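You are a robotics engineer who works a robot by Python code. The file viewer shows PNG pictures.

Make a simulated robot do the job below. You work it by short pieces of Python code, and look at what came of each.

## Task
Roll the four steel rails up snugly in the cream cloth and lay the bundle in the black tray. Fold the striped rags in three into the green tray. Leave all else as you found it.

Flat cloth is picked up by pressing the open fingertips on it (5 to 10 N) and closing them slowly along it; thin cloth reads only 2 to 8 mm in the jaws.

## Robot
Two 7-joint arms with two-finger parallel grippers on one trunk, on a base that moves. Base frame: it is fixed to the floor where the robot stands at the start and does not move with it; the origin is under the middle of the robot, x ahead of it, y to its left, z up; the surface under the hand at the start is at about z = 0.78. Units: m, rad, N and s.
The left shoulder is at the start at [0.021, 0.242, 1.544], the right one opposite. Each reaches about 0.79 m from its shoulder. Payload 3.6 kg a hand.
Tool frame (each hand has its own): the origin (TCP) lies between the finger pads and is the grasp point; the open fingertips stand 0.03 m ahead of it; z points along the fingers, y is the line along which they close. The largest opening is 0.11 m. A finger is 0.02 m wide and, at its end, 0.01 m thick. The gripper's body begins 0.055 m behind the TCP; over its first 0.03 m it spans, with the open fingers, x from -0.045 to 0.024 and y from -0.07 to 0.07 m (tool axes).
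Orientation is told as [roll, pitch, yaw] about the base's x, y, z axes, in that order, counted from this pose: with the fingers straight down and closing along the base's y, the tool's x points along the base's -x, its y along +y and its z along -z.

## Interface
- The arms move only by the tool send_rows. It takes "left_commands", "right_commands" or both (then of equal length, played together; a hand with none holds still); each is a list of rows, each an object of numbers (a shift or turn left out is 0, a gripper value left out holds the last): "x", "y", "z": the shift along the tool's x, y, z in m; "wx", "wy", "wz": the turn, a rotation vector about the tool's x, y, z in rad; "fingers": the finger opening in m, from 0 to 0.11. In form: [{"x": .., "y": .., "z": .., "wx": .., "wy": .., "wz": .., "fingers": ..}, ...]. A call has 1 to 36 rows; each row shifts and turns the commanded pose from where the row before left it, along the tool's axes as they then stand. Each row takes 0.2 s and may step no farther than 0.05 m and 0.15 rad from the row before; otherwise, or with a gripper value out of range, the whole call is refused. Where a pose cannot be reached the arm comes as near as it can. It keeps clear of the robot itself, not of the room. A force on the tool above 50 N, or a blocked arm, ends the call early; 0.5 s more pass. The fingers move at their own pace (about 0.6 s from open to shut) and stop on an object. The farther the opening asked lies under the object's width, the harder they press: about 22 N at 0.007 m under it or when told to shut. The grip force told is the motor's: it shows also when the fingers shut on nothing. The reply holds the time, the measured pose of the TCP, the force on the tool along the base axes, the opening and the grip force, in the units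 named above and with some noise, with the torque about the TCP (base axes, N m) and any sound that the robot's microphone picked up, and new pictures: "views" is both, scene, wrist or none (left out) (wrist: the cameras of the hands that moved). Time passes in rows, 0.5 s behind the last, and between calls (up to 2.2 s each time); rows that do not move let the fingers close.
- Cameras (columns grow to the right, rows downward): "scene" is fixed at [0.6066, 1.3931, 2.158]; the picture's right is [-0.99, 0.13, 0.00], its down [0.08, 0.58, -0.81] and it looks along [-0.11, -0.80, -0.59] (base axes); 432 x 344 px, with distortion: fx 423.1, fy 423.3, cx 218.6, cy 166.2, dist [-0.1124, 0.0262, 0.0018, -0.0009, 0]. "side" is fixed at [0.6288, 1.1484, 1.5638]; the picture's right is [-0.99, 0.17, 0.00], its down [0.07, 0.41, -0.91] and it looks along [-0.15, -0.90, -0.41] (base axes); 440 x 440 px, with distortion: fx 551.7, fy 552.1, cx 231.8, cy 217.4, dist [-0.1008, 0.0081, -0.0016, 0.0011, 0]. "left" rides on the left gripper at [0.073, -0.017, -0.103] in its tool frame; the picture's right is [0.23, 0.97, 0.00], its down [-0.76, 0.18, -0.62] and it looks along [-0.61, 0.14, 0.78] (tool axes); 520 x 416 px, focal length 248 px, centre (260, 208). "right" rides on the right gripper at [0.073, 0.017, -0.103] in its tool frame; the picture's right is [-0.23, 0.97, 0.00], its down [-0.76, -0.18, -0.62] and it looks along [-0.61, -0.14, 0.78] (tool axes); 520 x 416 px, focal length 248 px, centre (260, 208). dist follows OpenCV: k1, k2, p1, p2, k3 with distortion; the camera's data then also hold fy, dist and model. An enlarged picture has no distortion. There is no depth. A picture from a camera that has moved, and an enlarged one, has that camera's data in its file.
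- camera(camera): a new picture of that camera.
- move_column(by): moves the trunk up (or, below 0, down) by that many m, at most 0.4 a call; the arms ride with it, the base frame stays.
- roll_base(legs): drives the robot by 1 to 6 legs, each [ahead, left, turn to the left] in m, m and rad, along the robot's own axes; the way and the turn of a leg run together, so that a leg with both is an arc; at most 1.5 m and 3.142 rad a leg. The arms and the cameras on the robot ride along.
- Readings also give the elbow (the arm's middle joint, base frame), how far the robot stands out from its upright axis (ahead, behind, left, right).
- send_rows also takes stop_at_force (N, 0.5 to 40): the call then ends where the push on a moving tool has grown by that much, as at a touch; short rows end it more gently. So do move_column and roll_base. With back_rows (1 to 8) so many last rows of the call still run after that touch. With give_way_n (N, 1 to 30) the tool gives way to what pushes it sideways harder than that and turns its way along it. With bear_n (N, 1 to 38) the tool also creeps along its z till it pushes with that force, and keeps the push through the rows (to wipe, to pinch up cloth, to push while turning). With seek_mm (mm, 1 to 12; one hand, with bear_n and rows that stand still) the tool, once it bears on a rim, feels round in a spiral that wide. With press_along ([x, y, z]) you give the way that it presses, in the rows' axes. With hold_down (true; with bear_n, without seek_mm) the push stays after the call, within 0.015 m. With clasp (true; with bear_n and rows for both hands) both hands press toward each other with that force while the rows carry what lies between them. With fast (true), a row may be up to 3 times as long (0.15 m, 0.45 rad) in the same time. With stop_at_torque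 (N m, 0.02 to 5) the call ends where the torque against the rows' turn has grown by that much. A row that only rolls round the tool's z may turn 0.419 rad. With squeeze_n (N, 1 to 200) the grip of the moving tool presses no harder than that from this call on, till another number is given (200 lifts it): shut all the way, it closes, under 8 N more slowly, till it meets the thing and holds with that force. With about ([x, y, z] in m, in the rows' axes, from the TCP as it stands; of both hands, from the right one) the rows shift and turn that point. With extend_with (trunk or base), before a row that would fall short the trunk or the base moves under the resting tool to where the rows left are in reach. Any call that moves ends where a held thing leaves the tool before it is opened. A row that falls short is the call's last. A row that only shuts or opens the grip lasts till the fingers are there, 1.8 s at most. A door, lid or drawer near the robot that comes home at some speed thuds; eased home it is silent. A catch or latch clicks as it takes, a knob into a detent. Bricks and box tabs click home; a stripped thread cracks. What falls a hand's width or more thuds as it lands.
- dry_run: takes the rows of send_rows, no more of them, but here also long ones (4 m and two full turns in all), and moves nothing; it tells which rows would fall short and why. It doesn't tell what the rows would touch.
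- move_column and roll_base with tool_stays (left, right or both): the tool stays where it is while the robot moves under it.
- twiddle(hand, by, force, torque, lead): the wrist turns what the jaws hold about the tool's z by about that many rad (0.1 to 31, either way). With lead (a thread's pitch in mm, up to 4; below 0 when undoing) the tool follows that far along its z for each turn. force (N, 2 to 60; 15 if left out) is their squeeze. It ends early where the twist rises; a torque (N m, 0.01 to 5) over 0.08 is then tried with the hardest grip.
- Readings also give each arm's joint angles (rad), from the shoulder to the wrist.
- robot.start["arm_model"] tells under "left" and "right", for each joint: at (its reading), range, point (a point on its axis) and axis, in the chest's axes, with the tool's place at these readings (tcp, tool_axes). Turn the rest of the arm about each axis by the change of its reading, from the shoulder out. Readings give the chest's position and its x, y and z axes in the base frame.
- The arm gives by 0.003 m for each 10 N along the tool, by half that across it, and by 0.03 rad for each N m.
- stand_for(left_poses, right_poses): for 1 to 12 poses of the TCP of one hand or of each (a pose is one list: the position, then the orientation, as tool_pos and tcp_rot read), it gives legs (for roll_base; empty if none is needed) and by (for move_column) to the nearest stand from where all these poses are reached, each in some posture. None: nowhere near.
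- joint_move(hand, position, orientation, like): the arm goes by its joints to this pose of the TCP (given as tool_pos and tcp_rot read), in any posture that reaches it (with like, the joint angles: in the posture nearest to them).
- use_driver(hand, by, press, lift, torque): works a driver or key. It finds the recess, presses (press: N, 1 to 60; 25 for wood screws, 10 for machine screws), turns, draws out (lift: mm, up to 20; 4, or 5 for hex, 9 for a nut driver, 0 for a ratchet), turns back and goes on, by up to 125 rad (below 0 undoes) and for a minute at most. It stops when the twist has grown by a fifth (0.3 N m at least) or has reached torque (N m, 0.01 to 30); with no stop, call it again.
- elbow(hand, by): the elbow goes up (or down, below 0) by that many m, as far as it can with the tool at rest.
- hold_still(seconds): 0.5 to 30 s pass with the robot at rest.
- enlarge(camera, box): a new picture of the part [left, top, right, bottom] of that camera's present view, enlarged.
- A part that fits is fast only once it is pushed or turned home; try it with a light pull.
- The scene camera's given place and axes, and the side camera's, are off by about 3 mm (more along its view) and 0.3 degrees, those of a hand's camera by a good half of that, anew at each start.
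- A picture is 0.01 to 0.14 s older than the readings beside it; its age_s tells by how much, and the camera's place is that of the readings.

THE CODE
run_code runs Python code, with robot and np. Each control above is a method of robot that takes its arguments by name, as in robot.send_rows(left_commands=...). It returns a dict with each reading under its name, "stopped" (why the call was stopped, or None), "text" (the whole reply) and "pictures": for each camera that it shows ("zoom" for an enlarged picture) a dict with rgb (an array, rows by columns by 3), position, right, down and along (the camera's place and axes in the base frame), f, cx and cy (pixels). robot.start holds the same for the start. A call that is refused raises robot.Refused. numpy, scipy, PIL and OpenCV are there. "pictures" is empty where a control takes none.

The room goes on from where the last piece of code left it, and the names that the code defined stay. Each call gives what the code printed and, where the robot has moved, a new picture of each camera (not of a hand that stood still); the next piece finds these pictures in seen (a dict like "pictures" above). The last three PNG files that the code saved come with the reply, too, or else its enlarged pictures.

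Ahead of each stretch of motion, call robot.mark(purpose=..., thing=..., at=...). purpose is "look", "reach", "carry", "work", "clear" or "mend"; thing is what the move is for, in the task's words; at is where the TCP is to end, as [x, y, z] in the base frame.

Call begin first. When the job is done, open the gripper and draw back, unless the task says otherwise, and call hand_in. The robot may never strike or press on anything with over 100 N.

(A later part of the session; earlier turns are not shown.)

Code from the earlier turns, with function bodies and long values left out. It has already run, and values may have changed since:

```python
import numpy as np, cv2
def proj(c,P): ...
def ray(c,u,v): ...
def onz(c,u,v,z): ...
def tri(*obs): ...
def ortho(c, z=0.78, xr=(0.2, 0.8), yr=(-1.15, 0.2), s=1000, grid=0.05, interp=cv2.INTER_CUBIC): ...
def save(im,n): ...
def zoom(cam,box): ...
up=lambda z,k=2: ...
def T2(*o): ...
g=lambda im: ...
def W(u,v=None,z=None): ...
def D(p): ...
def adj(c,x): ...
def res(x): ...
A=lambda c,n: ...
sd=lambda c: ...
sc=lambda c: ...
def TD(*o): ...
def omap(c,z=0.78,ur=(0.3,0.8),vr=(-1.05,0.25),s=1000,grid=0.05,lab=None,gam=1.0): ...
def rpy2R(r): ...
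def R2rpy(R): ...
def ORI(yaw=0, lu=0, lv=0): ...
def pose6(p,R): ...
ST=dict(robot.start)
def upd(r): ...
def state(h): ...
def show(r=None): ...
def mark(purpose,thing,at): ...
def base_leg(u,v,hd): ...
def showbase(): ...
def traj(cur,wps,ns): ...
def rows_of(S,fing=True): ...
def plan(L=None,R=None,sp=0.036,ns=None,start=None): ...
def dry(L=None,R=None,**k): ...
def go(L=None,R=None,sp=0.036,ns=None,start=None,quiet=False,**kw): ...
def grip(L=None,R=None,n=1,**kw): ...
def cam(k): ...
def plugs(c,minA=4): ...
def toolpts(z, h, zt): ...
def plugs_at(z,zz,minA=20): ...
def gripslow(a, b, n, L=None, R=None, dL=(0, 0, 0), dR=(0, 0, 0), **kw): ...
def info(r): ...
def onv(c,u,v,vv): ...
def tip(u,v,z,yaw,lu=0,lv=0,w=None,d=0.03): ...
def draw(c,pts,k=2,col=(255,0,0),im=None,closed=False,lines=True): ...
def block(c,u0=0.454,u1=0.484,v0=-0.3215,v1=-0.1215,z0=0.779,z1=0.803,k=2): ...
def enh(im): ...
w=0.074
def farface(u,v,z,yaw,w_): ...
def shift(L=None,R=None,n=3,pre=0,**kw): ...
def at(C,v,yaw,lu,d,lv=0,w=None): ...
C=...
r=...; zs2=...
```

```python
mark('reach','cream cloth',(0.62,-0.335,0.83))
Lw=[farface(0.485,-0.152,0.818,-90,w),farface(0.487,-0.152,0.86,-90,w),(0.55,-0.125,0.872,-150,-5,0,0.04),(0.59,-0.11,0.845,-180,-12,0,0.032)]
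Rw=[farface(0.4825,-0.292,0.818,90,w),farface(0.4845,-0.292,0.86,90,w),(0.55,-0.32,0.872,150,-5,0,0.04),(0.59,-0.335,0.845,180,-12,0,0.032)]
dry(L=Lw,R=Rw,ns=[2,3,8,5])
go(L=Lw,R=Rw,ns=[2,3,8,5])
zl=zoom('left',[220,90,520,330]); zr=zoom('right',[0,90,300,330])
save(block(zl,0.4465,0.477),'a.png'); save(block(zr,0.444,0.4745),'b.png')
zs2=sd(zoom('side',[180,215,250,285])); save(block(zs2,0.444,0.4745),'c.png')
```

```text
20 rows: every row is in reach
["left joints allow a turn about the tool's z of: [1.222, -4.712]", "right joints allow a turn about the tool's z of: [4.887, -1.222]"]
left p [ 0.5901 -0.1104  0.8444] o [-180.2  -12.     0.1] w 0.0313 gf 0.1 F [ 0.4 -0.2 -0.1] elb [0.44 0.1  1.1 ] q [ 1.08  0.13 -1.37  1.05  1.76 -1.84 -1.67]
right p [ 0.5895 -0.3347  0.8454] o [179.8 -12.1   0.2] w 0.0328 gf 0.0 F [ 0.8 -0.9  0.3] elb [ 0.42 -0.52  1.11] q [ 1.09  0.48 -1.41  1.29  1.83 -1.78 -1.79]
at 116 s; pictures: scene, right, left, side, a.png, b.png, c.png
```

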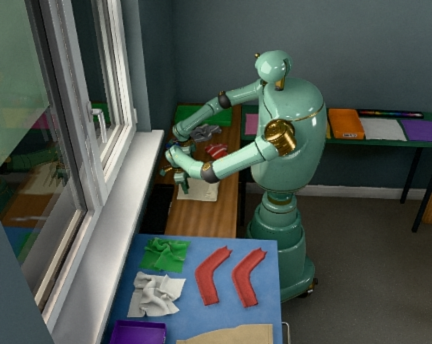

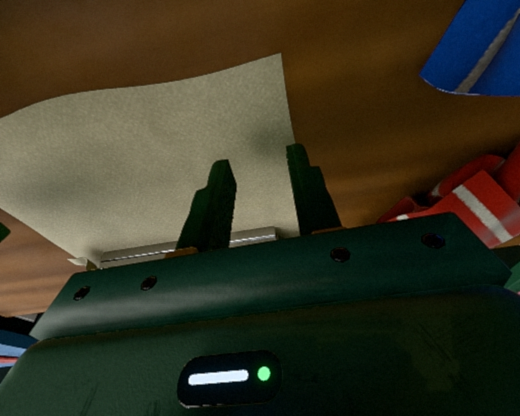

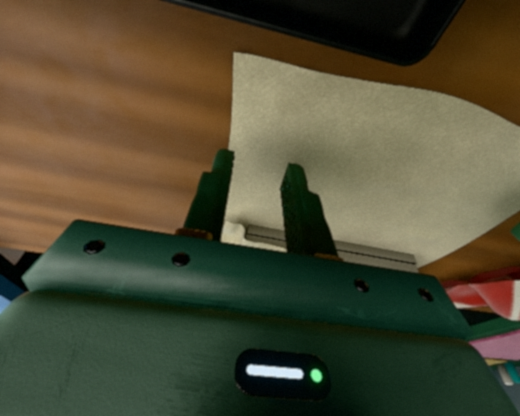

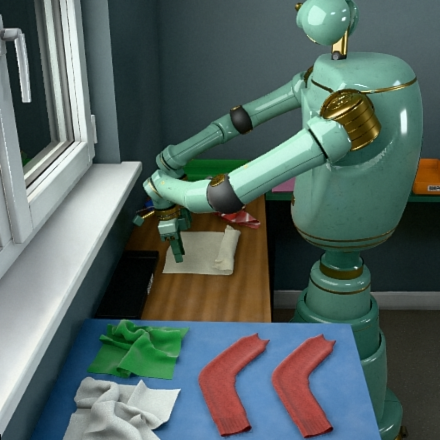

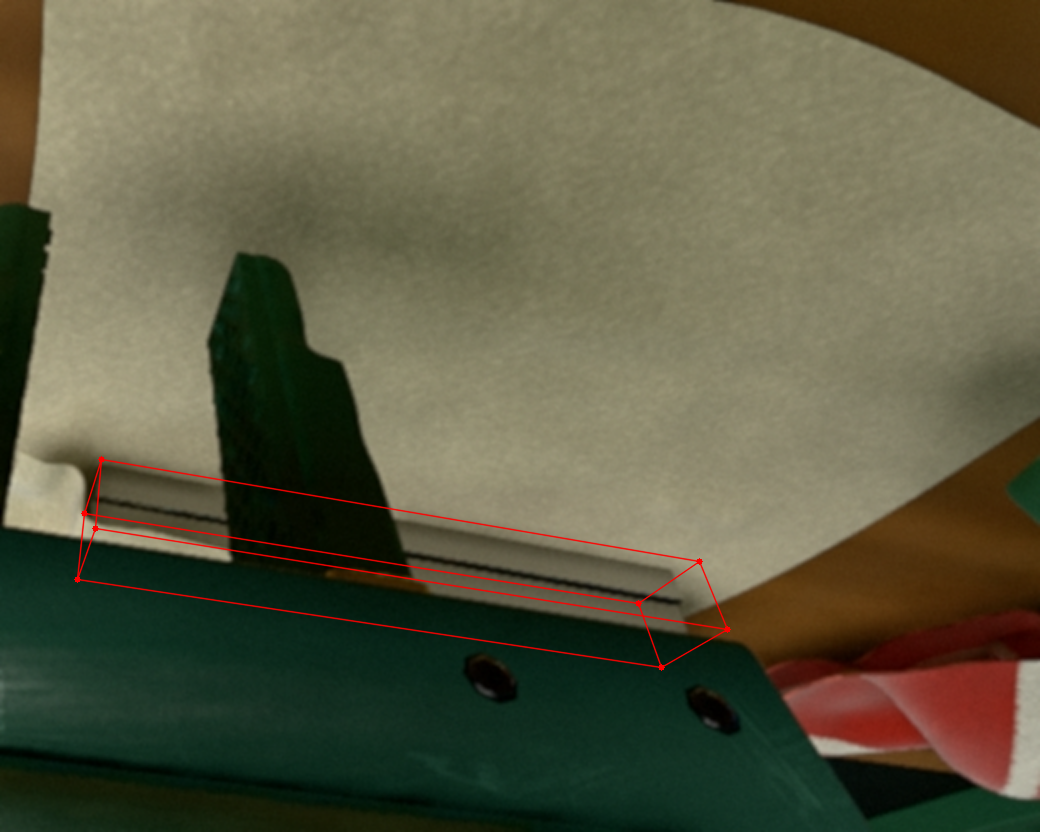

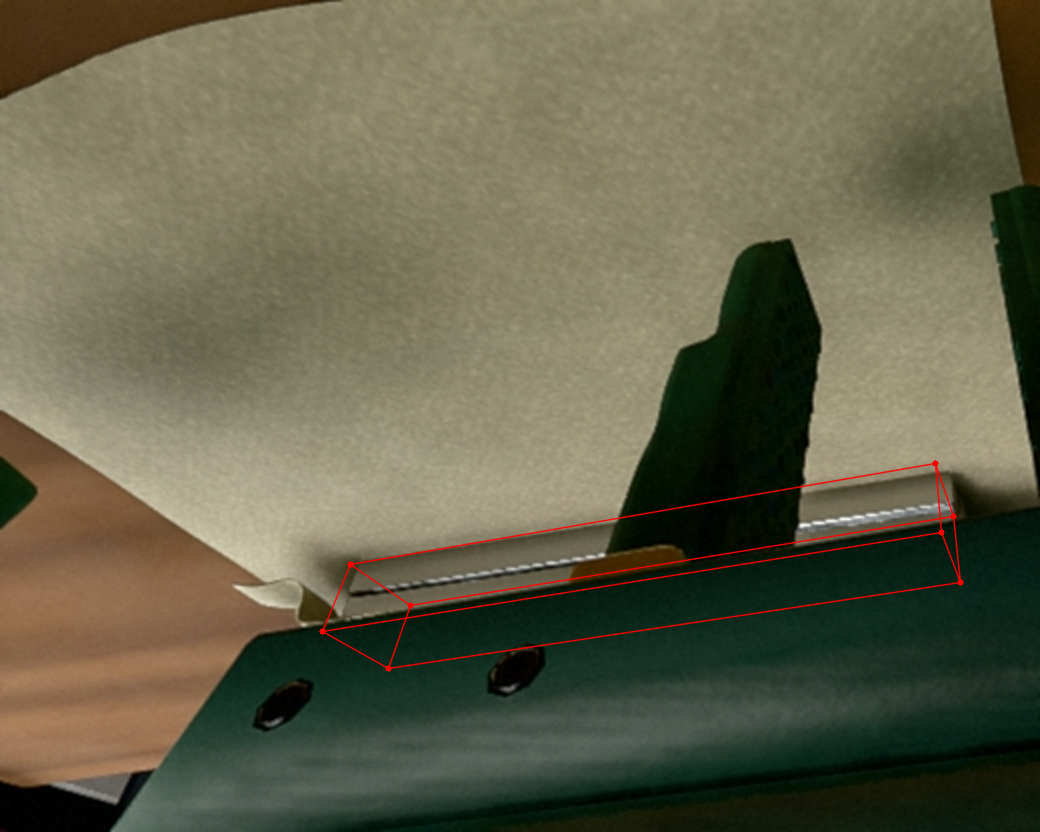

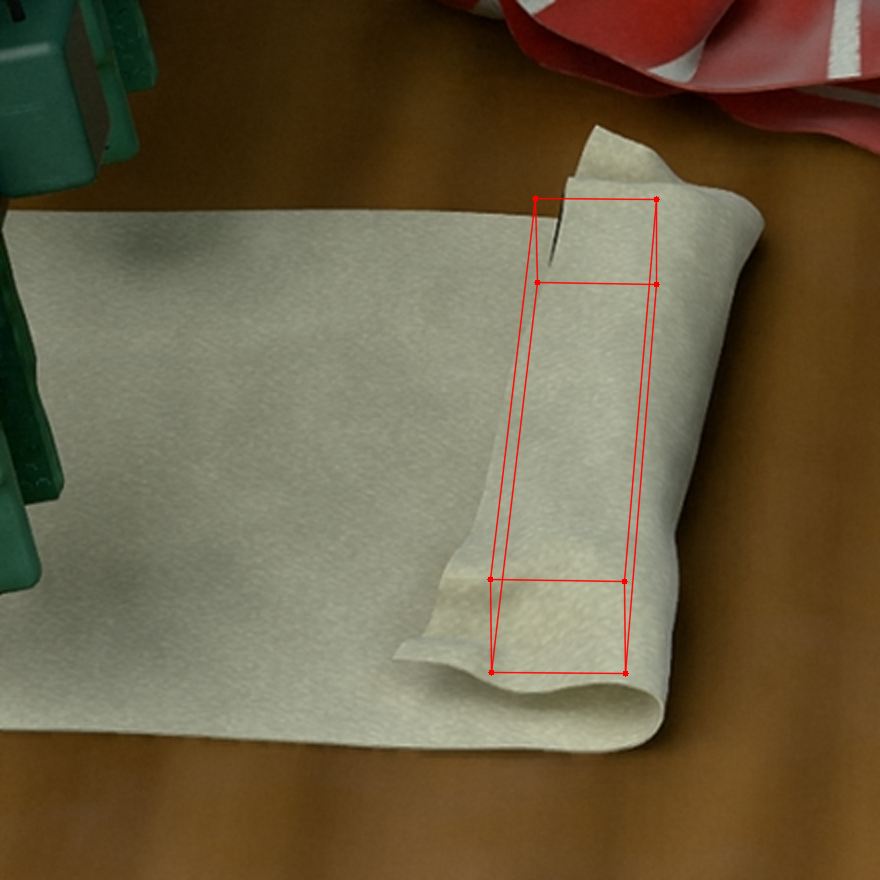

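```python
cl,cr=cam('left'),cam('right')
save(np.hstack([omap(cl,0.7785,(0.44,0.68),(-0.22,-0.05),3000,0.02),omap(cr,0.779,(0.44,0.68),(-0.39,-0.22),3000,0.02)]),'a.png')
```

```text
at 116 s; pictures: a.png
```

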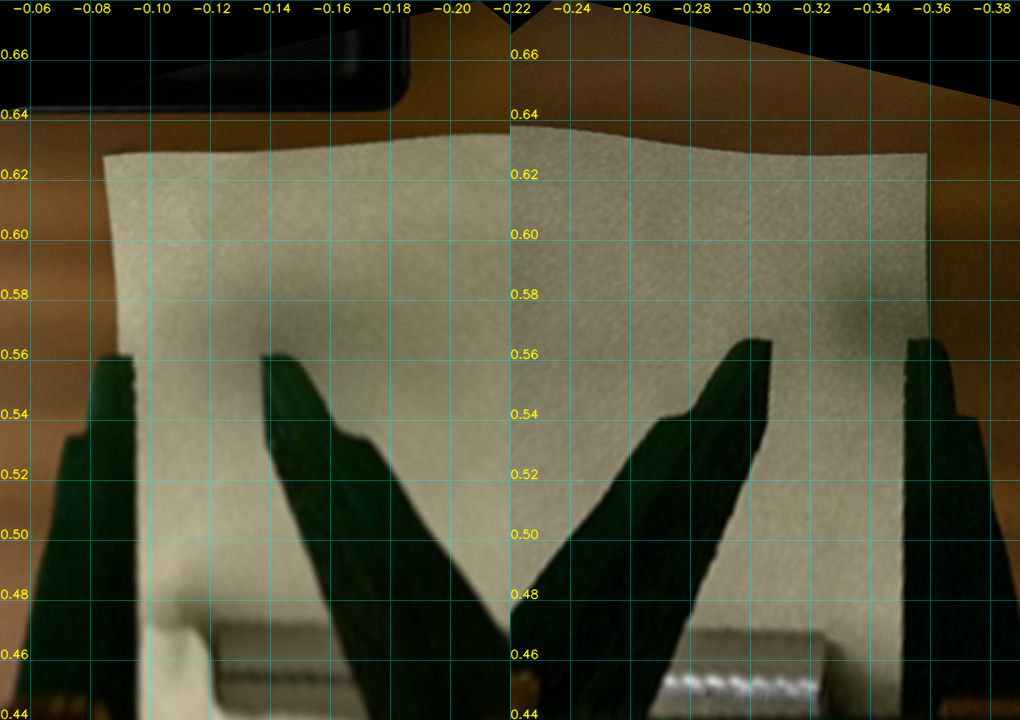

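```python
mark('reach','cream cloth',(0.6255,-0.338,0.81))
go(L=[(0.62,-0.105,0.828,-180,-2,0,0.031),(0.6255,-0.1055,0.8105,-180,0,0,0.031)],R=[(0.62,-0.338,0.828,180,-2,0,0.032),(0.6255,-0.3375,0.8115,180,0,0,0.032)],ns=[3,3],quiet=True)
r=upd(robot.send_rows(left_commands=[{}]*2,right_commands=[{}]*2,bear_n=6)); info(r); show(r)
mark('work','cream cloth',(0.6255,-0.325,0.81))
gripslow(0.032,0.0,8,L=1,R=1,dL=(0,-0.0125,0),dR=(0,0.0125,0),bear_n=6)
zl=zoom('left',[170,60,370,220]); zr=zoom('right',[170,60,370,220]); save(np.hstack([zl['rgb'],zr['rgb']]),'a.png')
```

```text
["left joints allow a turn about the tool's z of: [1.222, -4.887]", "right joints allow a turn about the tool's z of: [4.887, -1.047]"]
left p [ 0.626  -0.1055  0.8093] o [-180.2   -0.3    0.3] w 0.0313 gf 0.0 F [0.5 0.6 5.9] elb [0.43 0.09 1.09] q [ 1.04  0.1  -1.38  0.96  1.47 -1.58 -1.81]
right p [ 0.6258 -0.3379  0.81  ] o [180.1   0.   -0.1] w 0.0302 gf 0.2 F [ 0.8 -0.6  4.1] elb [ 0.41 -0.51  1.1 ] q [ 1.03  0.45 -1.38  1.21  1.52 -1.53 -1.92]
left p [ 0.6254 -0.1185  0.8095] o [-180.    -0.2    0.2] w 0.002 gf 10.7 F [-0.7  1.2  6. ] elb [0.43 0.08 1.09] q [ 1.04  0.06 -1.38  0.93  1.46 -1.58 -1.8 ]
right p [ 0.6261 -0.3259  0.8101] o [180.    0.1  -0.1] w 0.002 gf 9.0 F [ 1. -2.  5.] elb [ 0.42 -0.5   1.09] q [ 1.03  0.43 -1.38  1.2   1.51 -1.54 -1.9 ]
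at 121 s; pictures: scene, right, left, side, a.png
```

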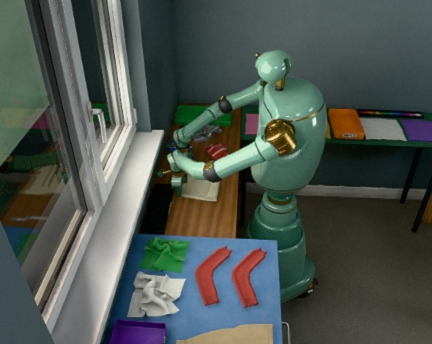

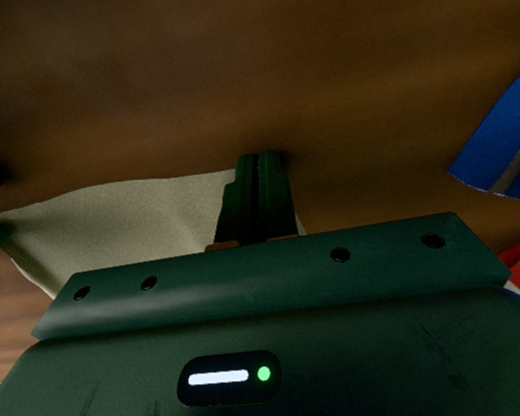

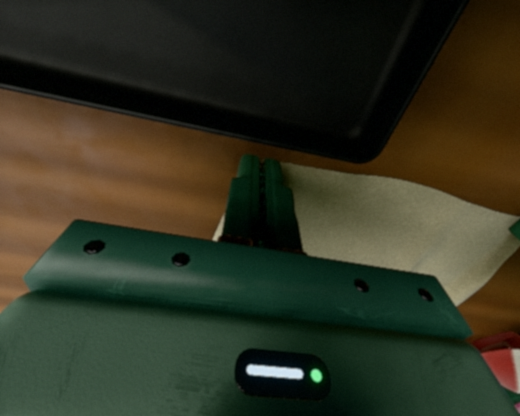

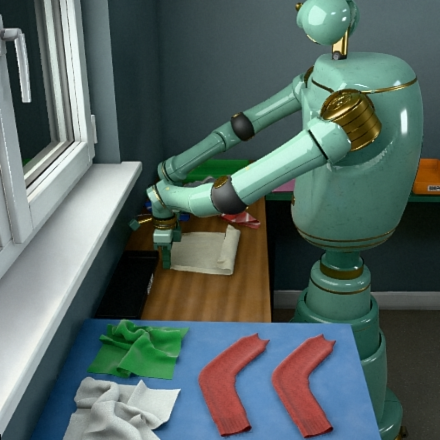

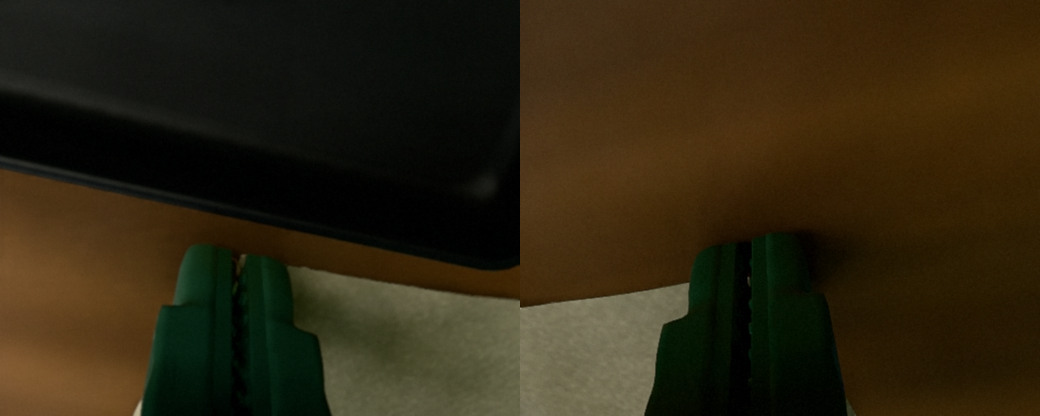

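```python
vl,vr=-0.1175,-0.3268
arc=[(0.603,0.824,2),(0.569,0.876,5),(0.519,0.908,8),(0.4735,0.916,8)]
Lw=[tip(u+0.010,vl,z,-180,l) for u,z,l in arc]; Rw=[tip(u+0.010-0.001*i,vr,z+0.0008*i,180,l) for i,(u,z,l) in enumerate(arc)]
arc2=[(0.428,0.903,7),(0.393,0.873,5),(0.375,0.835,3),(0.372,0.803,3)]
Lw2=[tip(u+0.010,vl,z,-180,l) for u,z,l in arc2]; Rw2=[tip(u+0.010-0.004-0.0006*i,vr,z+0.001,180,l) for i,(u,z,l) in enumerate(arc2)]
dry(L=Lw+Lw2,R=Rw+Rw2,ns=[3]*8)
mark('work','cream cloth',Rw2[-1])
go(L=Lw,R=Rw,ns=[3,3,3,3])
zs2=sd(zoom('side',[160,180,270,290])); save(block(zs2,0.442,0.4725),'a.png')
```

```text
24 rows: every row is in reach
["left joints allow a turn about the tool's z of: [2.094, -3.84]", "right joints allow a turn about the tool's z of: [4.014, -1.745]"]
left p [ 0.4792 -0.1168  0.9427] o [-179.9    8.2   -0.1] w 0.002 gf 10.6 F [ 0.3 -0.1 -0.2] elb [0.44 0.17 1.13] q [ 1.19  0.38 -1.54  2.02  1.63 -2.   -0.86]
right p [ 0.4761 -0.3266  0.9458] o [179.8   8.    0.1] w 0.002 gf 8.5 F [ 1.  -1.   0.7] elb [ 0.38 -0.61  1.15] q [ 1.14  0.82 -1.48  2.25  1.57 -1.86 -1.13]
at 124 s; pictures: scene, right, left, side, a.png
```

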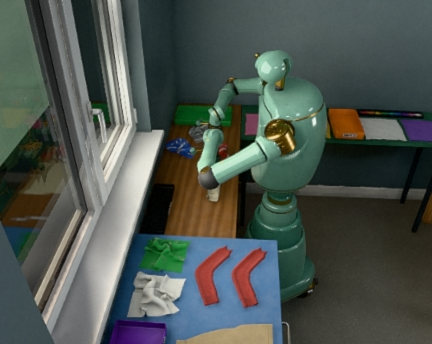

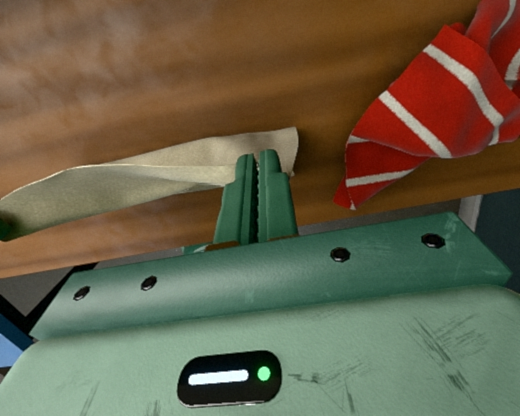

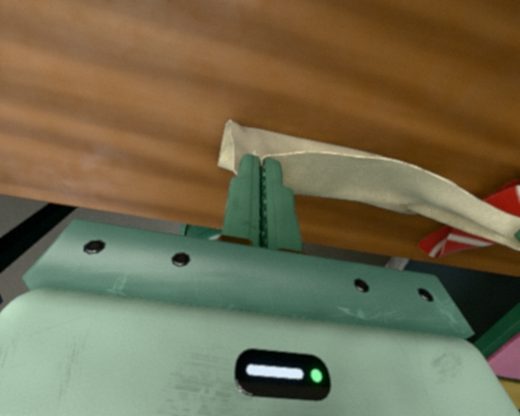

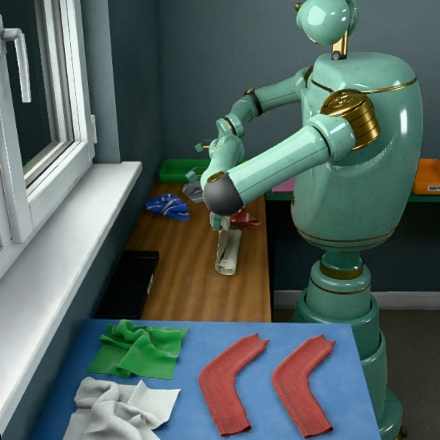

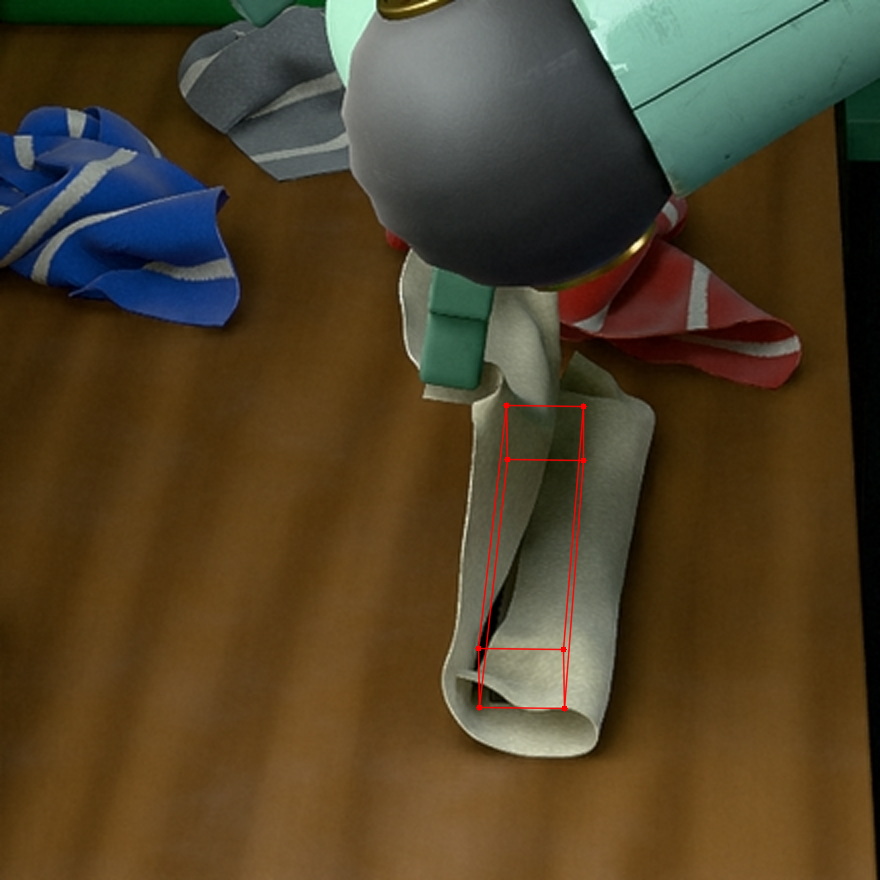

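```python
go(L=Lw2,R=Rw2,ns=[3,3,3,3])
zs2=sd(zoom('side',[180,200,280,300])); save(block(zs2,0.442,0.4725),'a.png')
zl=zoom('left',[130,0,520,312]); zr=zoom('right',[0,0,390,312]); save(np.hstack([block(zl,0.442,0.4725,k=1),block(zr,0.439,0.4695,k=1)]),'b.png')
```

```text
["left joints allow a turn about the tool's z of: [2.269, -4.538]", "right joints allow a turn about the tool's z of: [5.061, -2.269]"]
left p [ 0.38   -0.118   0.8333] o [-180.3    2.9    0.1] w 0.002 gf 10.9 F [-0.1 -0.   0.3] elb [0.39 0.17 1.06] q [ 0.92  0.36 -1.72  2.01  1.31 -1.86 -0.83]
right p [ 0.374  -0.3274  0.8346] o [180.2   3.3  -0.4] w 0.002 gf 9.4 F [ 0.6 -1.   0.9] elb [ 0.33 -0.61  1.09] q [ 0.84  0.82 -1.66  2.24  1.16 -1.71 -1.09]
at 127 s; pictures: scene, right, left, side, a.png, b.png
```

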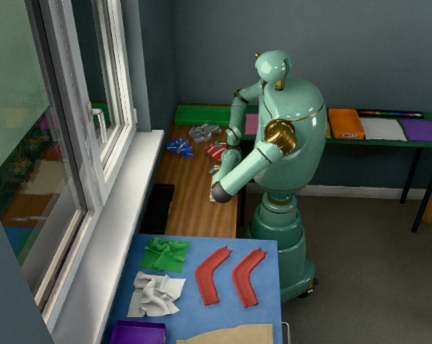

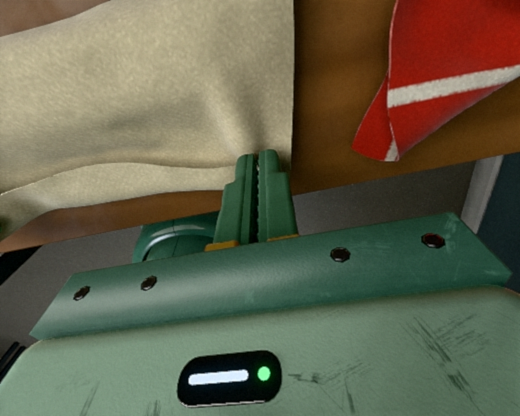

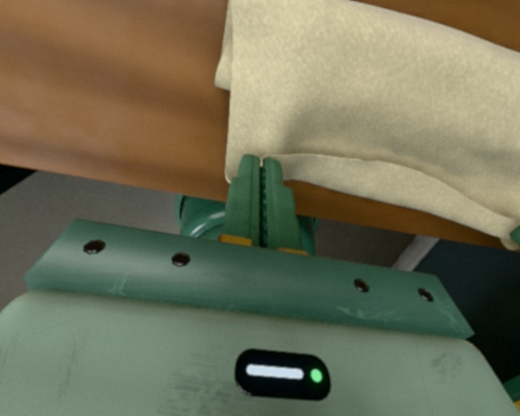

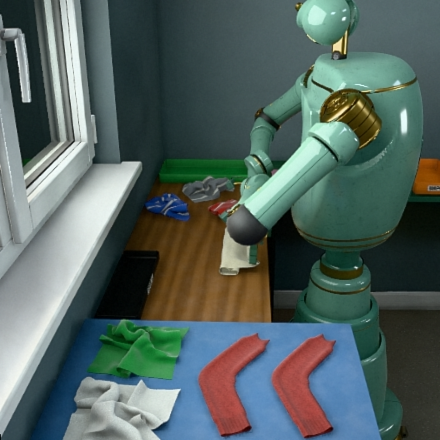

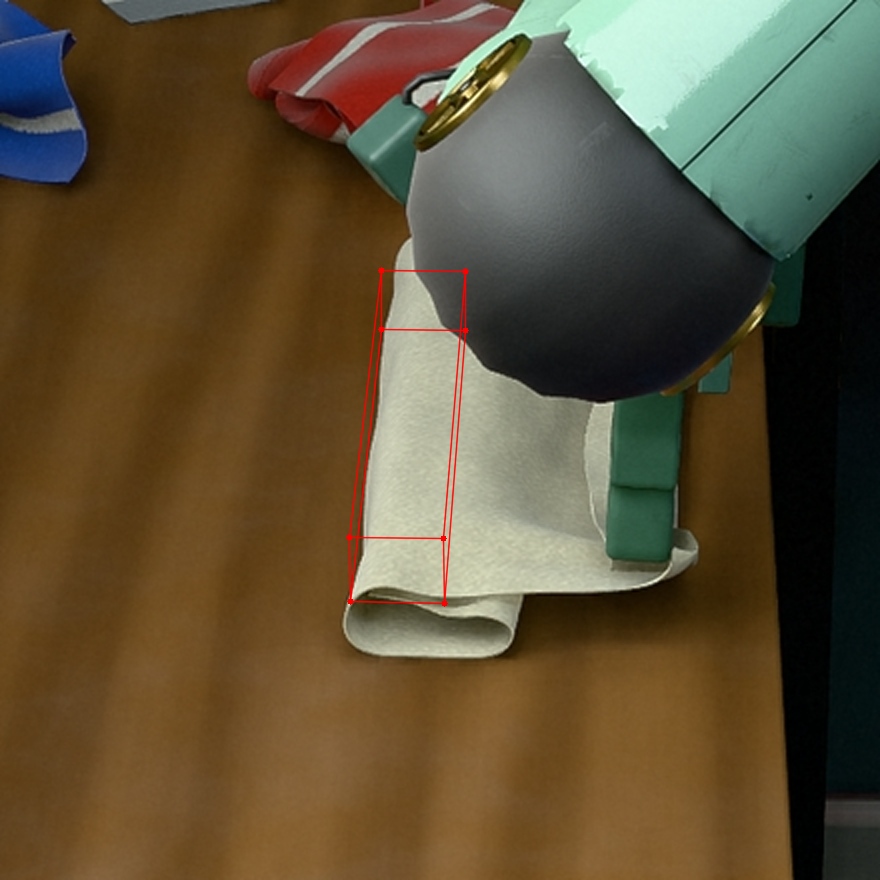

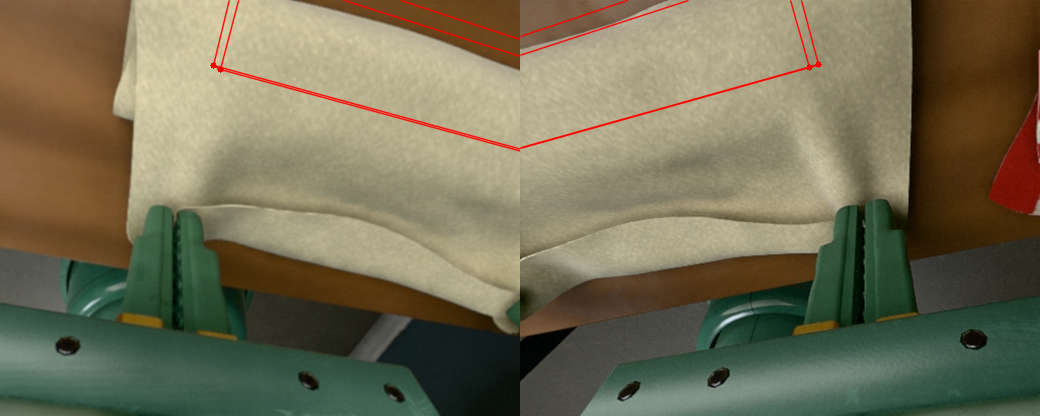

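```python
mark('work','cream cloth',tip(0.378,vr,0.792,180,2))
go(L=[tip(0.3835,vl,0.791,-180,2)],R=[tip(0.3775,vr,0.792,180,2)],ns=[2],quiet=True)
mark('clear','cream cloth',(0.40,-0.32,0.87))
go(L=[tip(0.3825,vl+0.011,0.792,-180,2,w=0.028),tip(0.378,vl+0.016,0.815,-180,0,w=0.034),tip(0.385,vl+0.012,0.835,-170,0,w=0.04),(0.43,-0.135,0.875,-105,0,0,0.05),(0.452,-0.152,0.86,-90,0,0,0.054)],
   R=[tip(0.3765,vr-0.011,0.793,180,2,w=0.028),tip(0.372,vr-0.016,0.815,180,0,w=0.034),tip(0.38,vr-0.012,0.835,170,0,w=0.04),(0.425,-0.31,0.875,105,0,0,0.05),(0.448,-0.295,0.86,90,0,0,0.054)],ns=[4,3,2,9,3])
zs2=sd(zoom('side',[180,200,280,300])); save(block(zs2,0.438,0.4685),'a.png')
zl=zoom('left',[130,0,420,232]); zr=zoom('right',[100,0,390,232]); save(block(zl,0.44,0.4705),'b.png'); save(block(zr,0.435,0.4655),'c.png')
```

```text
["left joints allow a turn about the tool's z of: [2.269, -4.538]", "right joints allow a turn about the tool's z of: [5.061, -2.269]"]
["left joints allow a turn about the tool's z of: [3.491, -2.443]", "right joints allow a turn about the tool's z of: [2.618, -3.316]"]
left p [ 0.4515 -0.1513  0.86  ] o [-89.8   0.    0. ] w 0.0531 gf 0.1 F [-0.2 -0.2  0.2] elb [0.42 0.14 1.07] q [ 1.    0.26 -1.56  1.78  1.51 -1.88  0.56]
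right p [ 0.4479 -0.2954  0.8607] o [89.8 -0.4 -0.1] w 0.0531 gf 0.0 F [ 0.3 -0.   0.2] elb [ 0.37 -0.57  1.09] q [ 0.94  0.67 -1.5   2.04  1.47 -1.8   0.37]
at 132 s; pictures: scene, right, left, side, a.png, b.png, c.png
```

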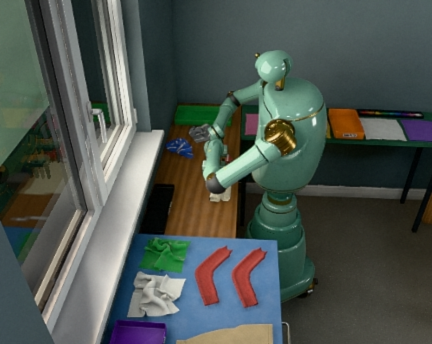

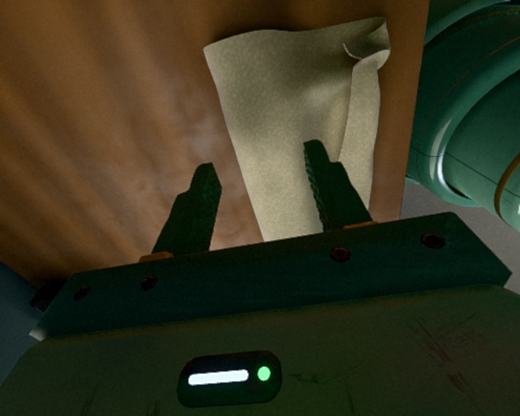

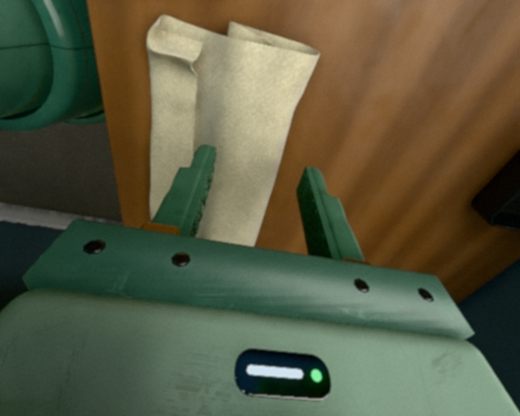

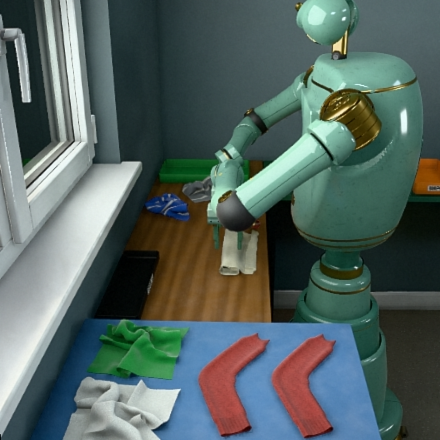

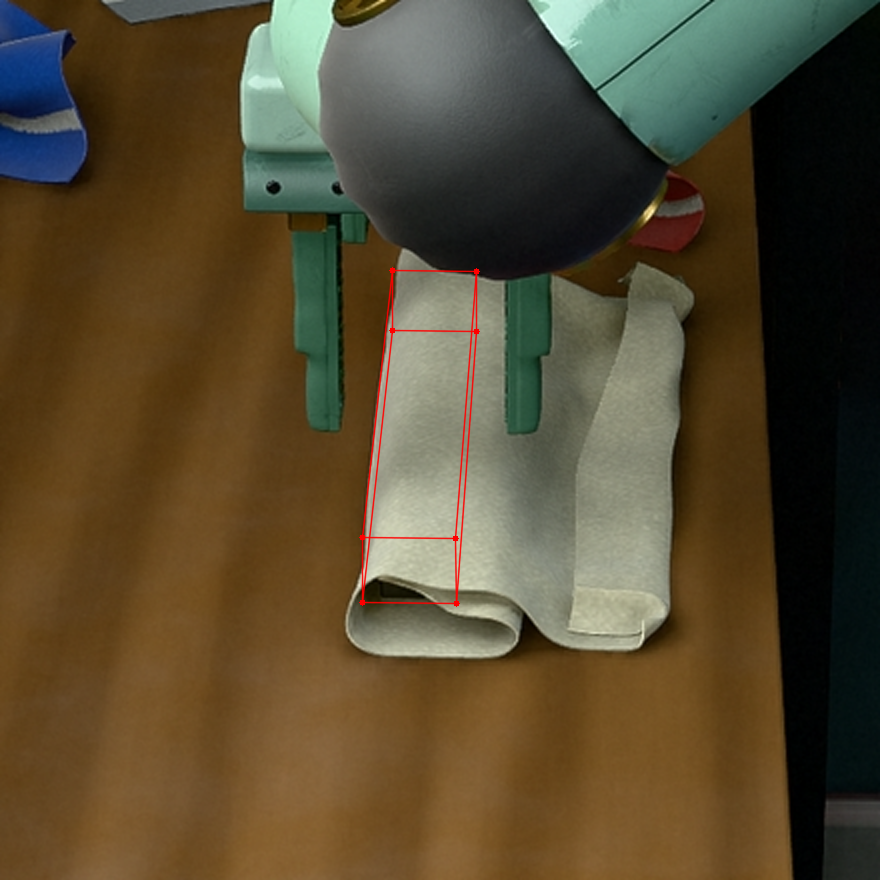

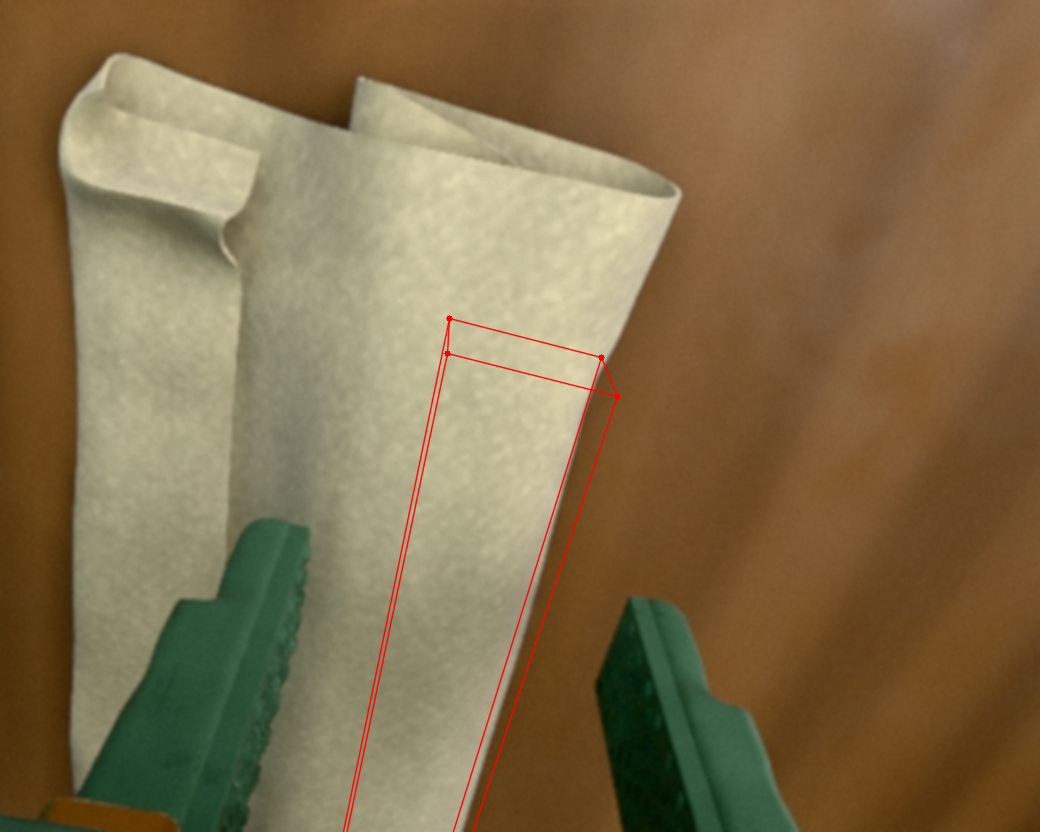

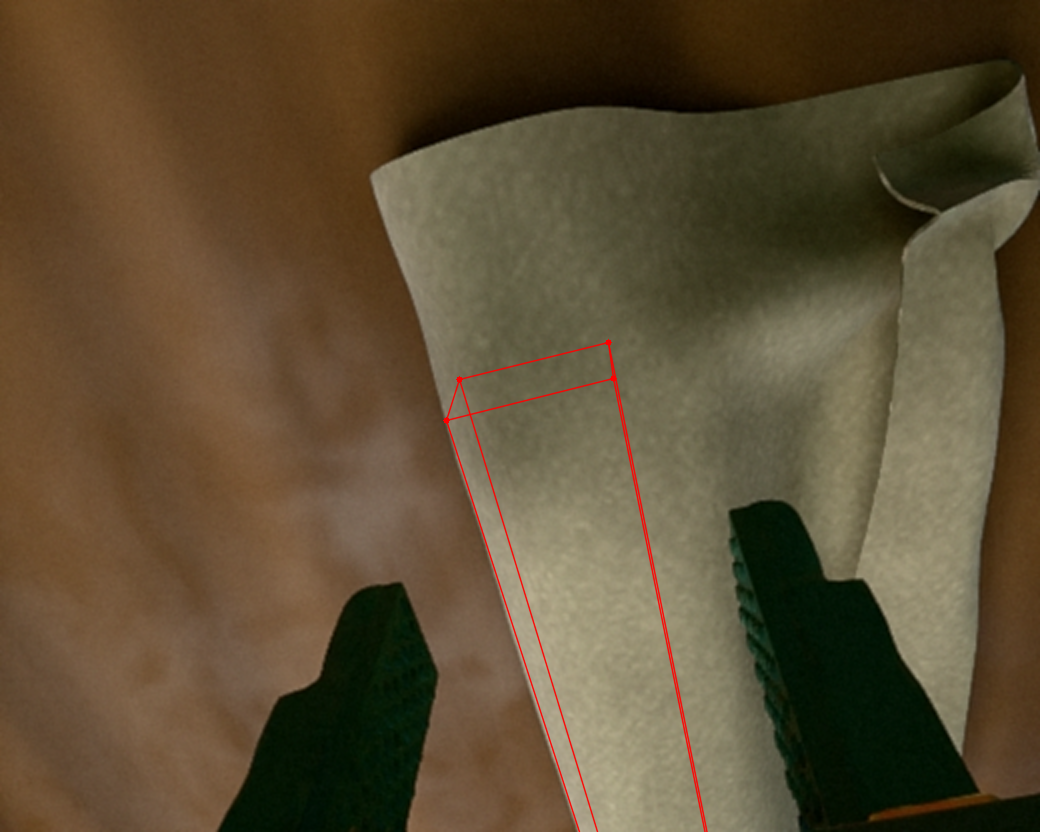

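```python
mark('work','cream cloth',(0.4515,-0.295,0.815))
go(L=[(0.4545,-0.1525,0.845,-90,0,0,0.049)],R=[(0.4513,-0.295,0.845,90,0,0,0.047)],ns=[2],quiet=True)
r=go(L=[(0.4545,-0.1525,0.8145,-90,0,0)],R=[(0.4513,-0.295,0.815,90,0,0)],ns=[6],stop_at_force=7)
print(D(ST['left_ft_torque']),D(ST['right_ft_torque']))
zs2=sd(zoom('side',[180,200,280,300])); save(block(zs2,0.436,0.4665),'a.png')
zl=zoom('left',[130,0,420,232]); zr=zoom('right',[100,0,390,232]); save(np.hstack([block(zl,0.438,0.4685,k=1),block(zr,0.435,0.4655,k=1)]),'b.png')
```

```text
["left joints allow a turn about the tool's z of: [3.491, -2.443]", "right joints allow a turn about the tool's z of: [2.618, -3.316]"]
["left joints allow a turn about the tool's z of: [3.491, -2.793]", "right joints allow a turn about the tool's z of: [2.793, -3.316]", "stopped in row 3 (right hand): the force on the tool changed by as much as was asked; the commanded pose now lies on the row's line, as far along as the tool got"]
STOPPED: stopped in row 3 (right hand): the force on the tool changed by as much as was asked; the commanded pose now lies on the row's line, as far along as the tool got
left p [ 0.4555 -0.153   0.8361] o [-89.9   0.1   0. ] w 0.049 gf 0.0 F [-0.2  0.1 -0.1] elb [0.41 0.13 1.06] q [ 0.96  0.24 -1.56  1.71  1.44 -1.83  0.49]
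right p [ 0.4514 -0.2953  0.8367] o [89.8  0.   0.4] w 0.0467 gf 0.0 F [0.4 0.2 1.1] elb [ 0.36 -0.57  1.08] q [ 0.89  0.66 -1.49  1.98  1.39 -1.73  0.3 ]
[-0.0058 -0.0216  0.    ] [-0.008   0.0392  0.    ]
at 134 s; pictures: scene, right, left, side, a.png, b.png
```

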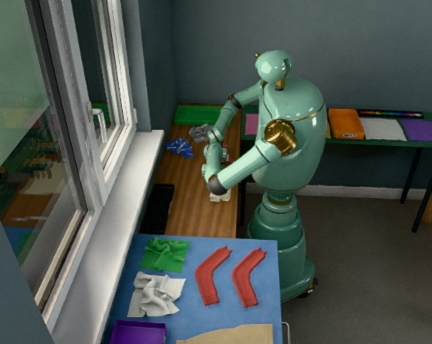

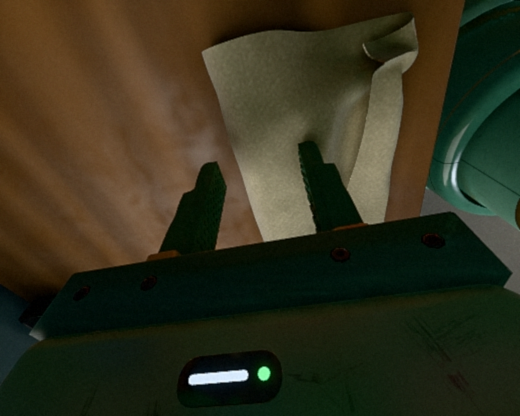

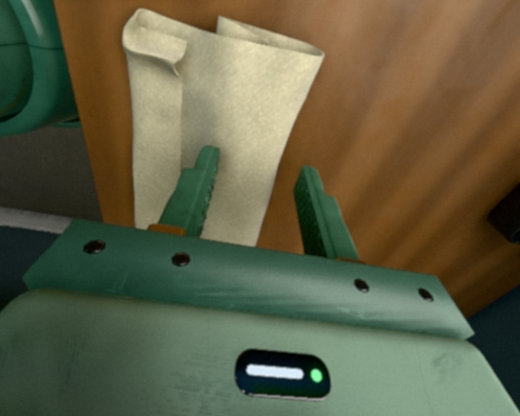

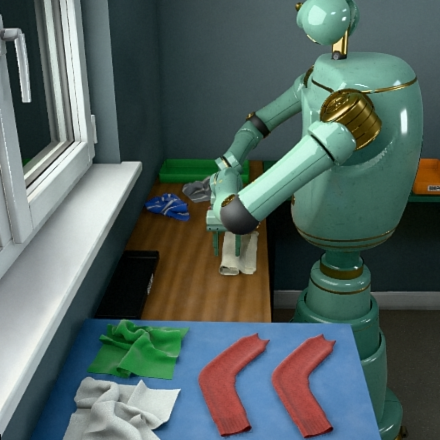

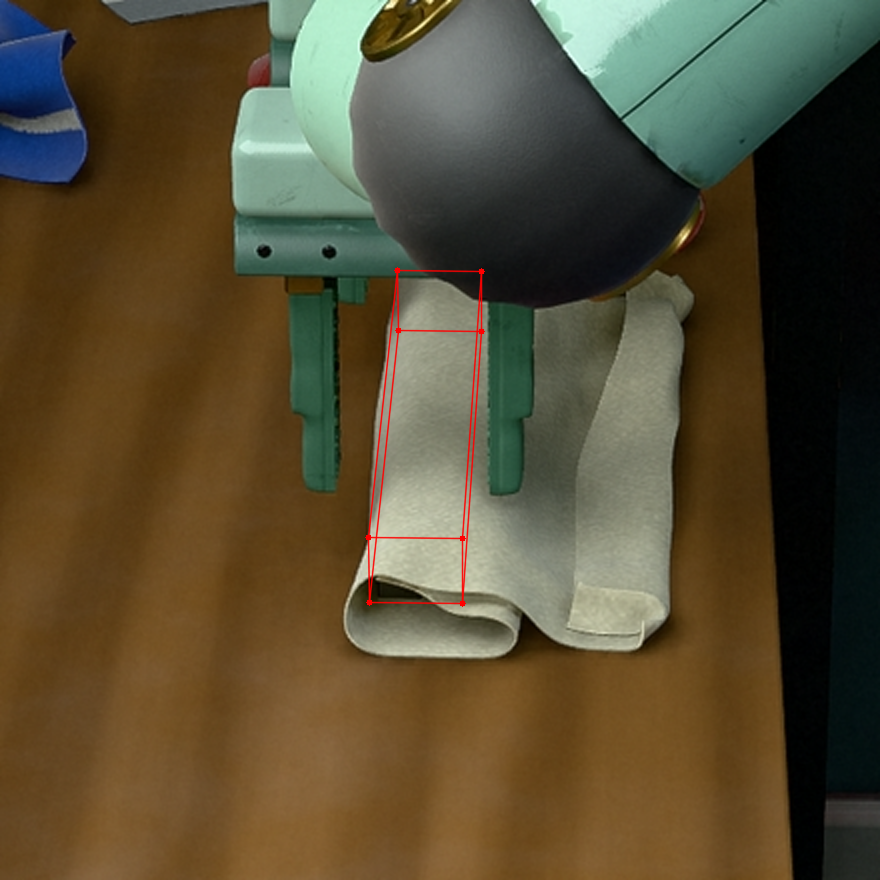

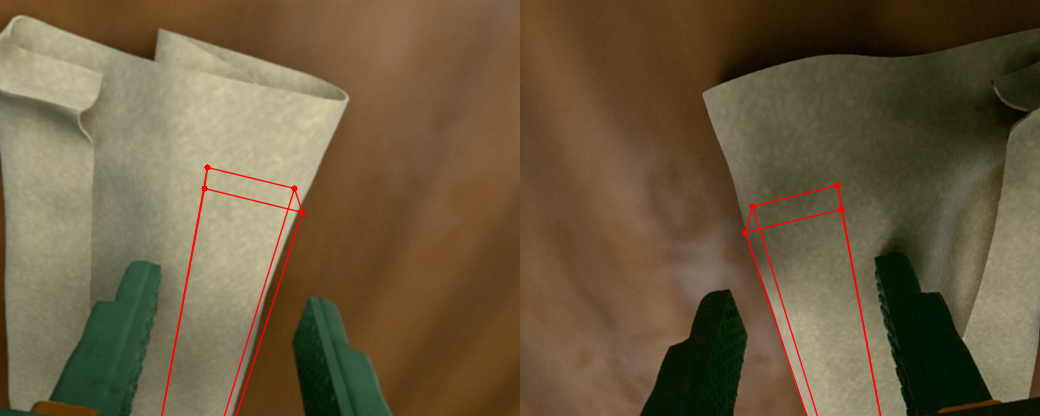

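```python
mark('mend','steel rails',(0.451,-0.295,0.815))
go(L=[(0.4495,-0.1525,0.841,-90,0,0,0.058)],R=[(0.4425,-0.295,0.842,90,0,0,0.066)],ns=[3],quiet=True)
r=go(L=[(0.4495,-0.1525,0.8145,-90,0,0)],R=[(0.4425,-0.295,0.815,90,0,0)],ns=[6],stop_at_force=7)
print(D(ST['left_ft_torque']),D(ST['right_ft_torque']))
zs2=sd(zoom('side',[180,200,280,300])); save(block(zs2,0.436,0.4665),'a.png')
zl=zoom('left',[130,0,420,232]); zr=zoom('right',[100,0,390,232]); save(np.hstack([block(zl,0.438,0.4685,k=1),block(zr,0.435,0.4655,k=1)]),'b.png')
```

```text
["left joints allow a turn about the tool's z of: [3.491, -2.443]", "right joints allow a turn about the tool's z of: [2.618, -3.316]"]
["left joints allow a turn about the tool's z of: [3.491, -2.618]", "right joints allow a turn about the tool's z of: [2.793, -3.316]"]
left p [ 0.4492 -0.1527  0.8152] o [-90.   -0.    0.1] w 0.0592 gf 0.3 F [-0.3  0.3  1.1] elb [0.4  0.13 1.05] q [ 0.92  0.23 -1.58  1.67  1.38 -1.78  0.46]
right p [ 0.4417 -0.2946  0.8154] o [90.1 -0.1 -0. ] w 0.0658 gf 0.1 F [-0.2  0.1  0.1] elb [ 0.36 -0.56  1.07] q [ 0.85  0.65 -1.52  1.94  1.32 -1.7   0.29]
[-0.0276  0.0352 -0.01  ] [ 0.006  -0.0294  0.01  ]
at 137 s; pictures: scene, right, left, side, a.png, b.png
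```

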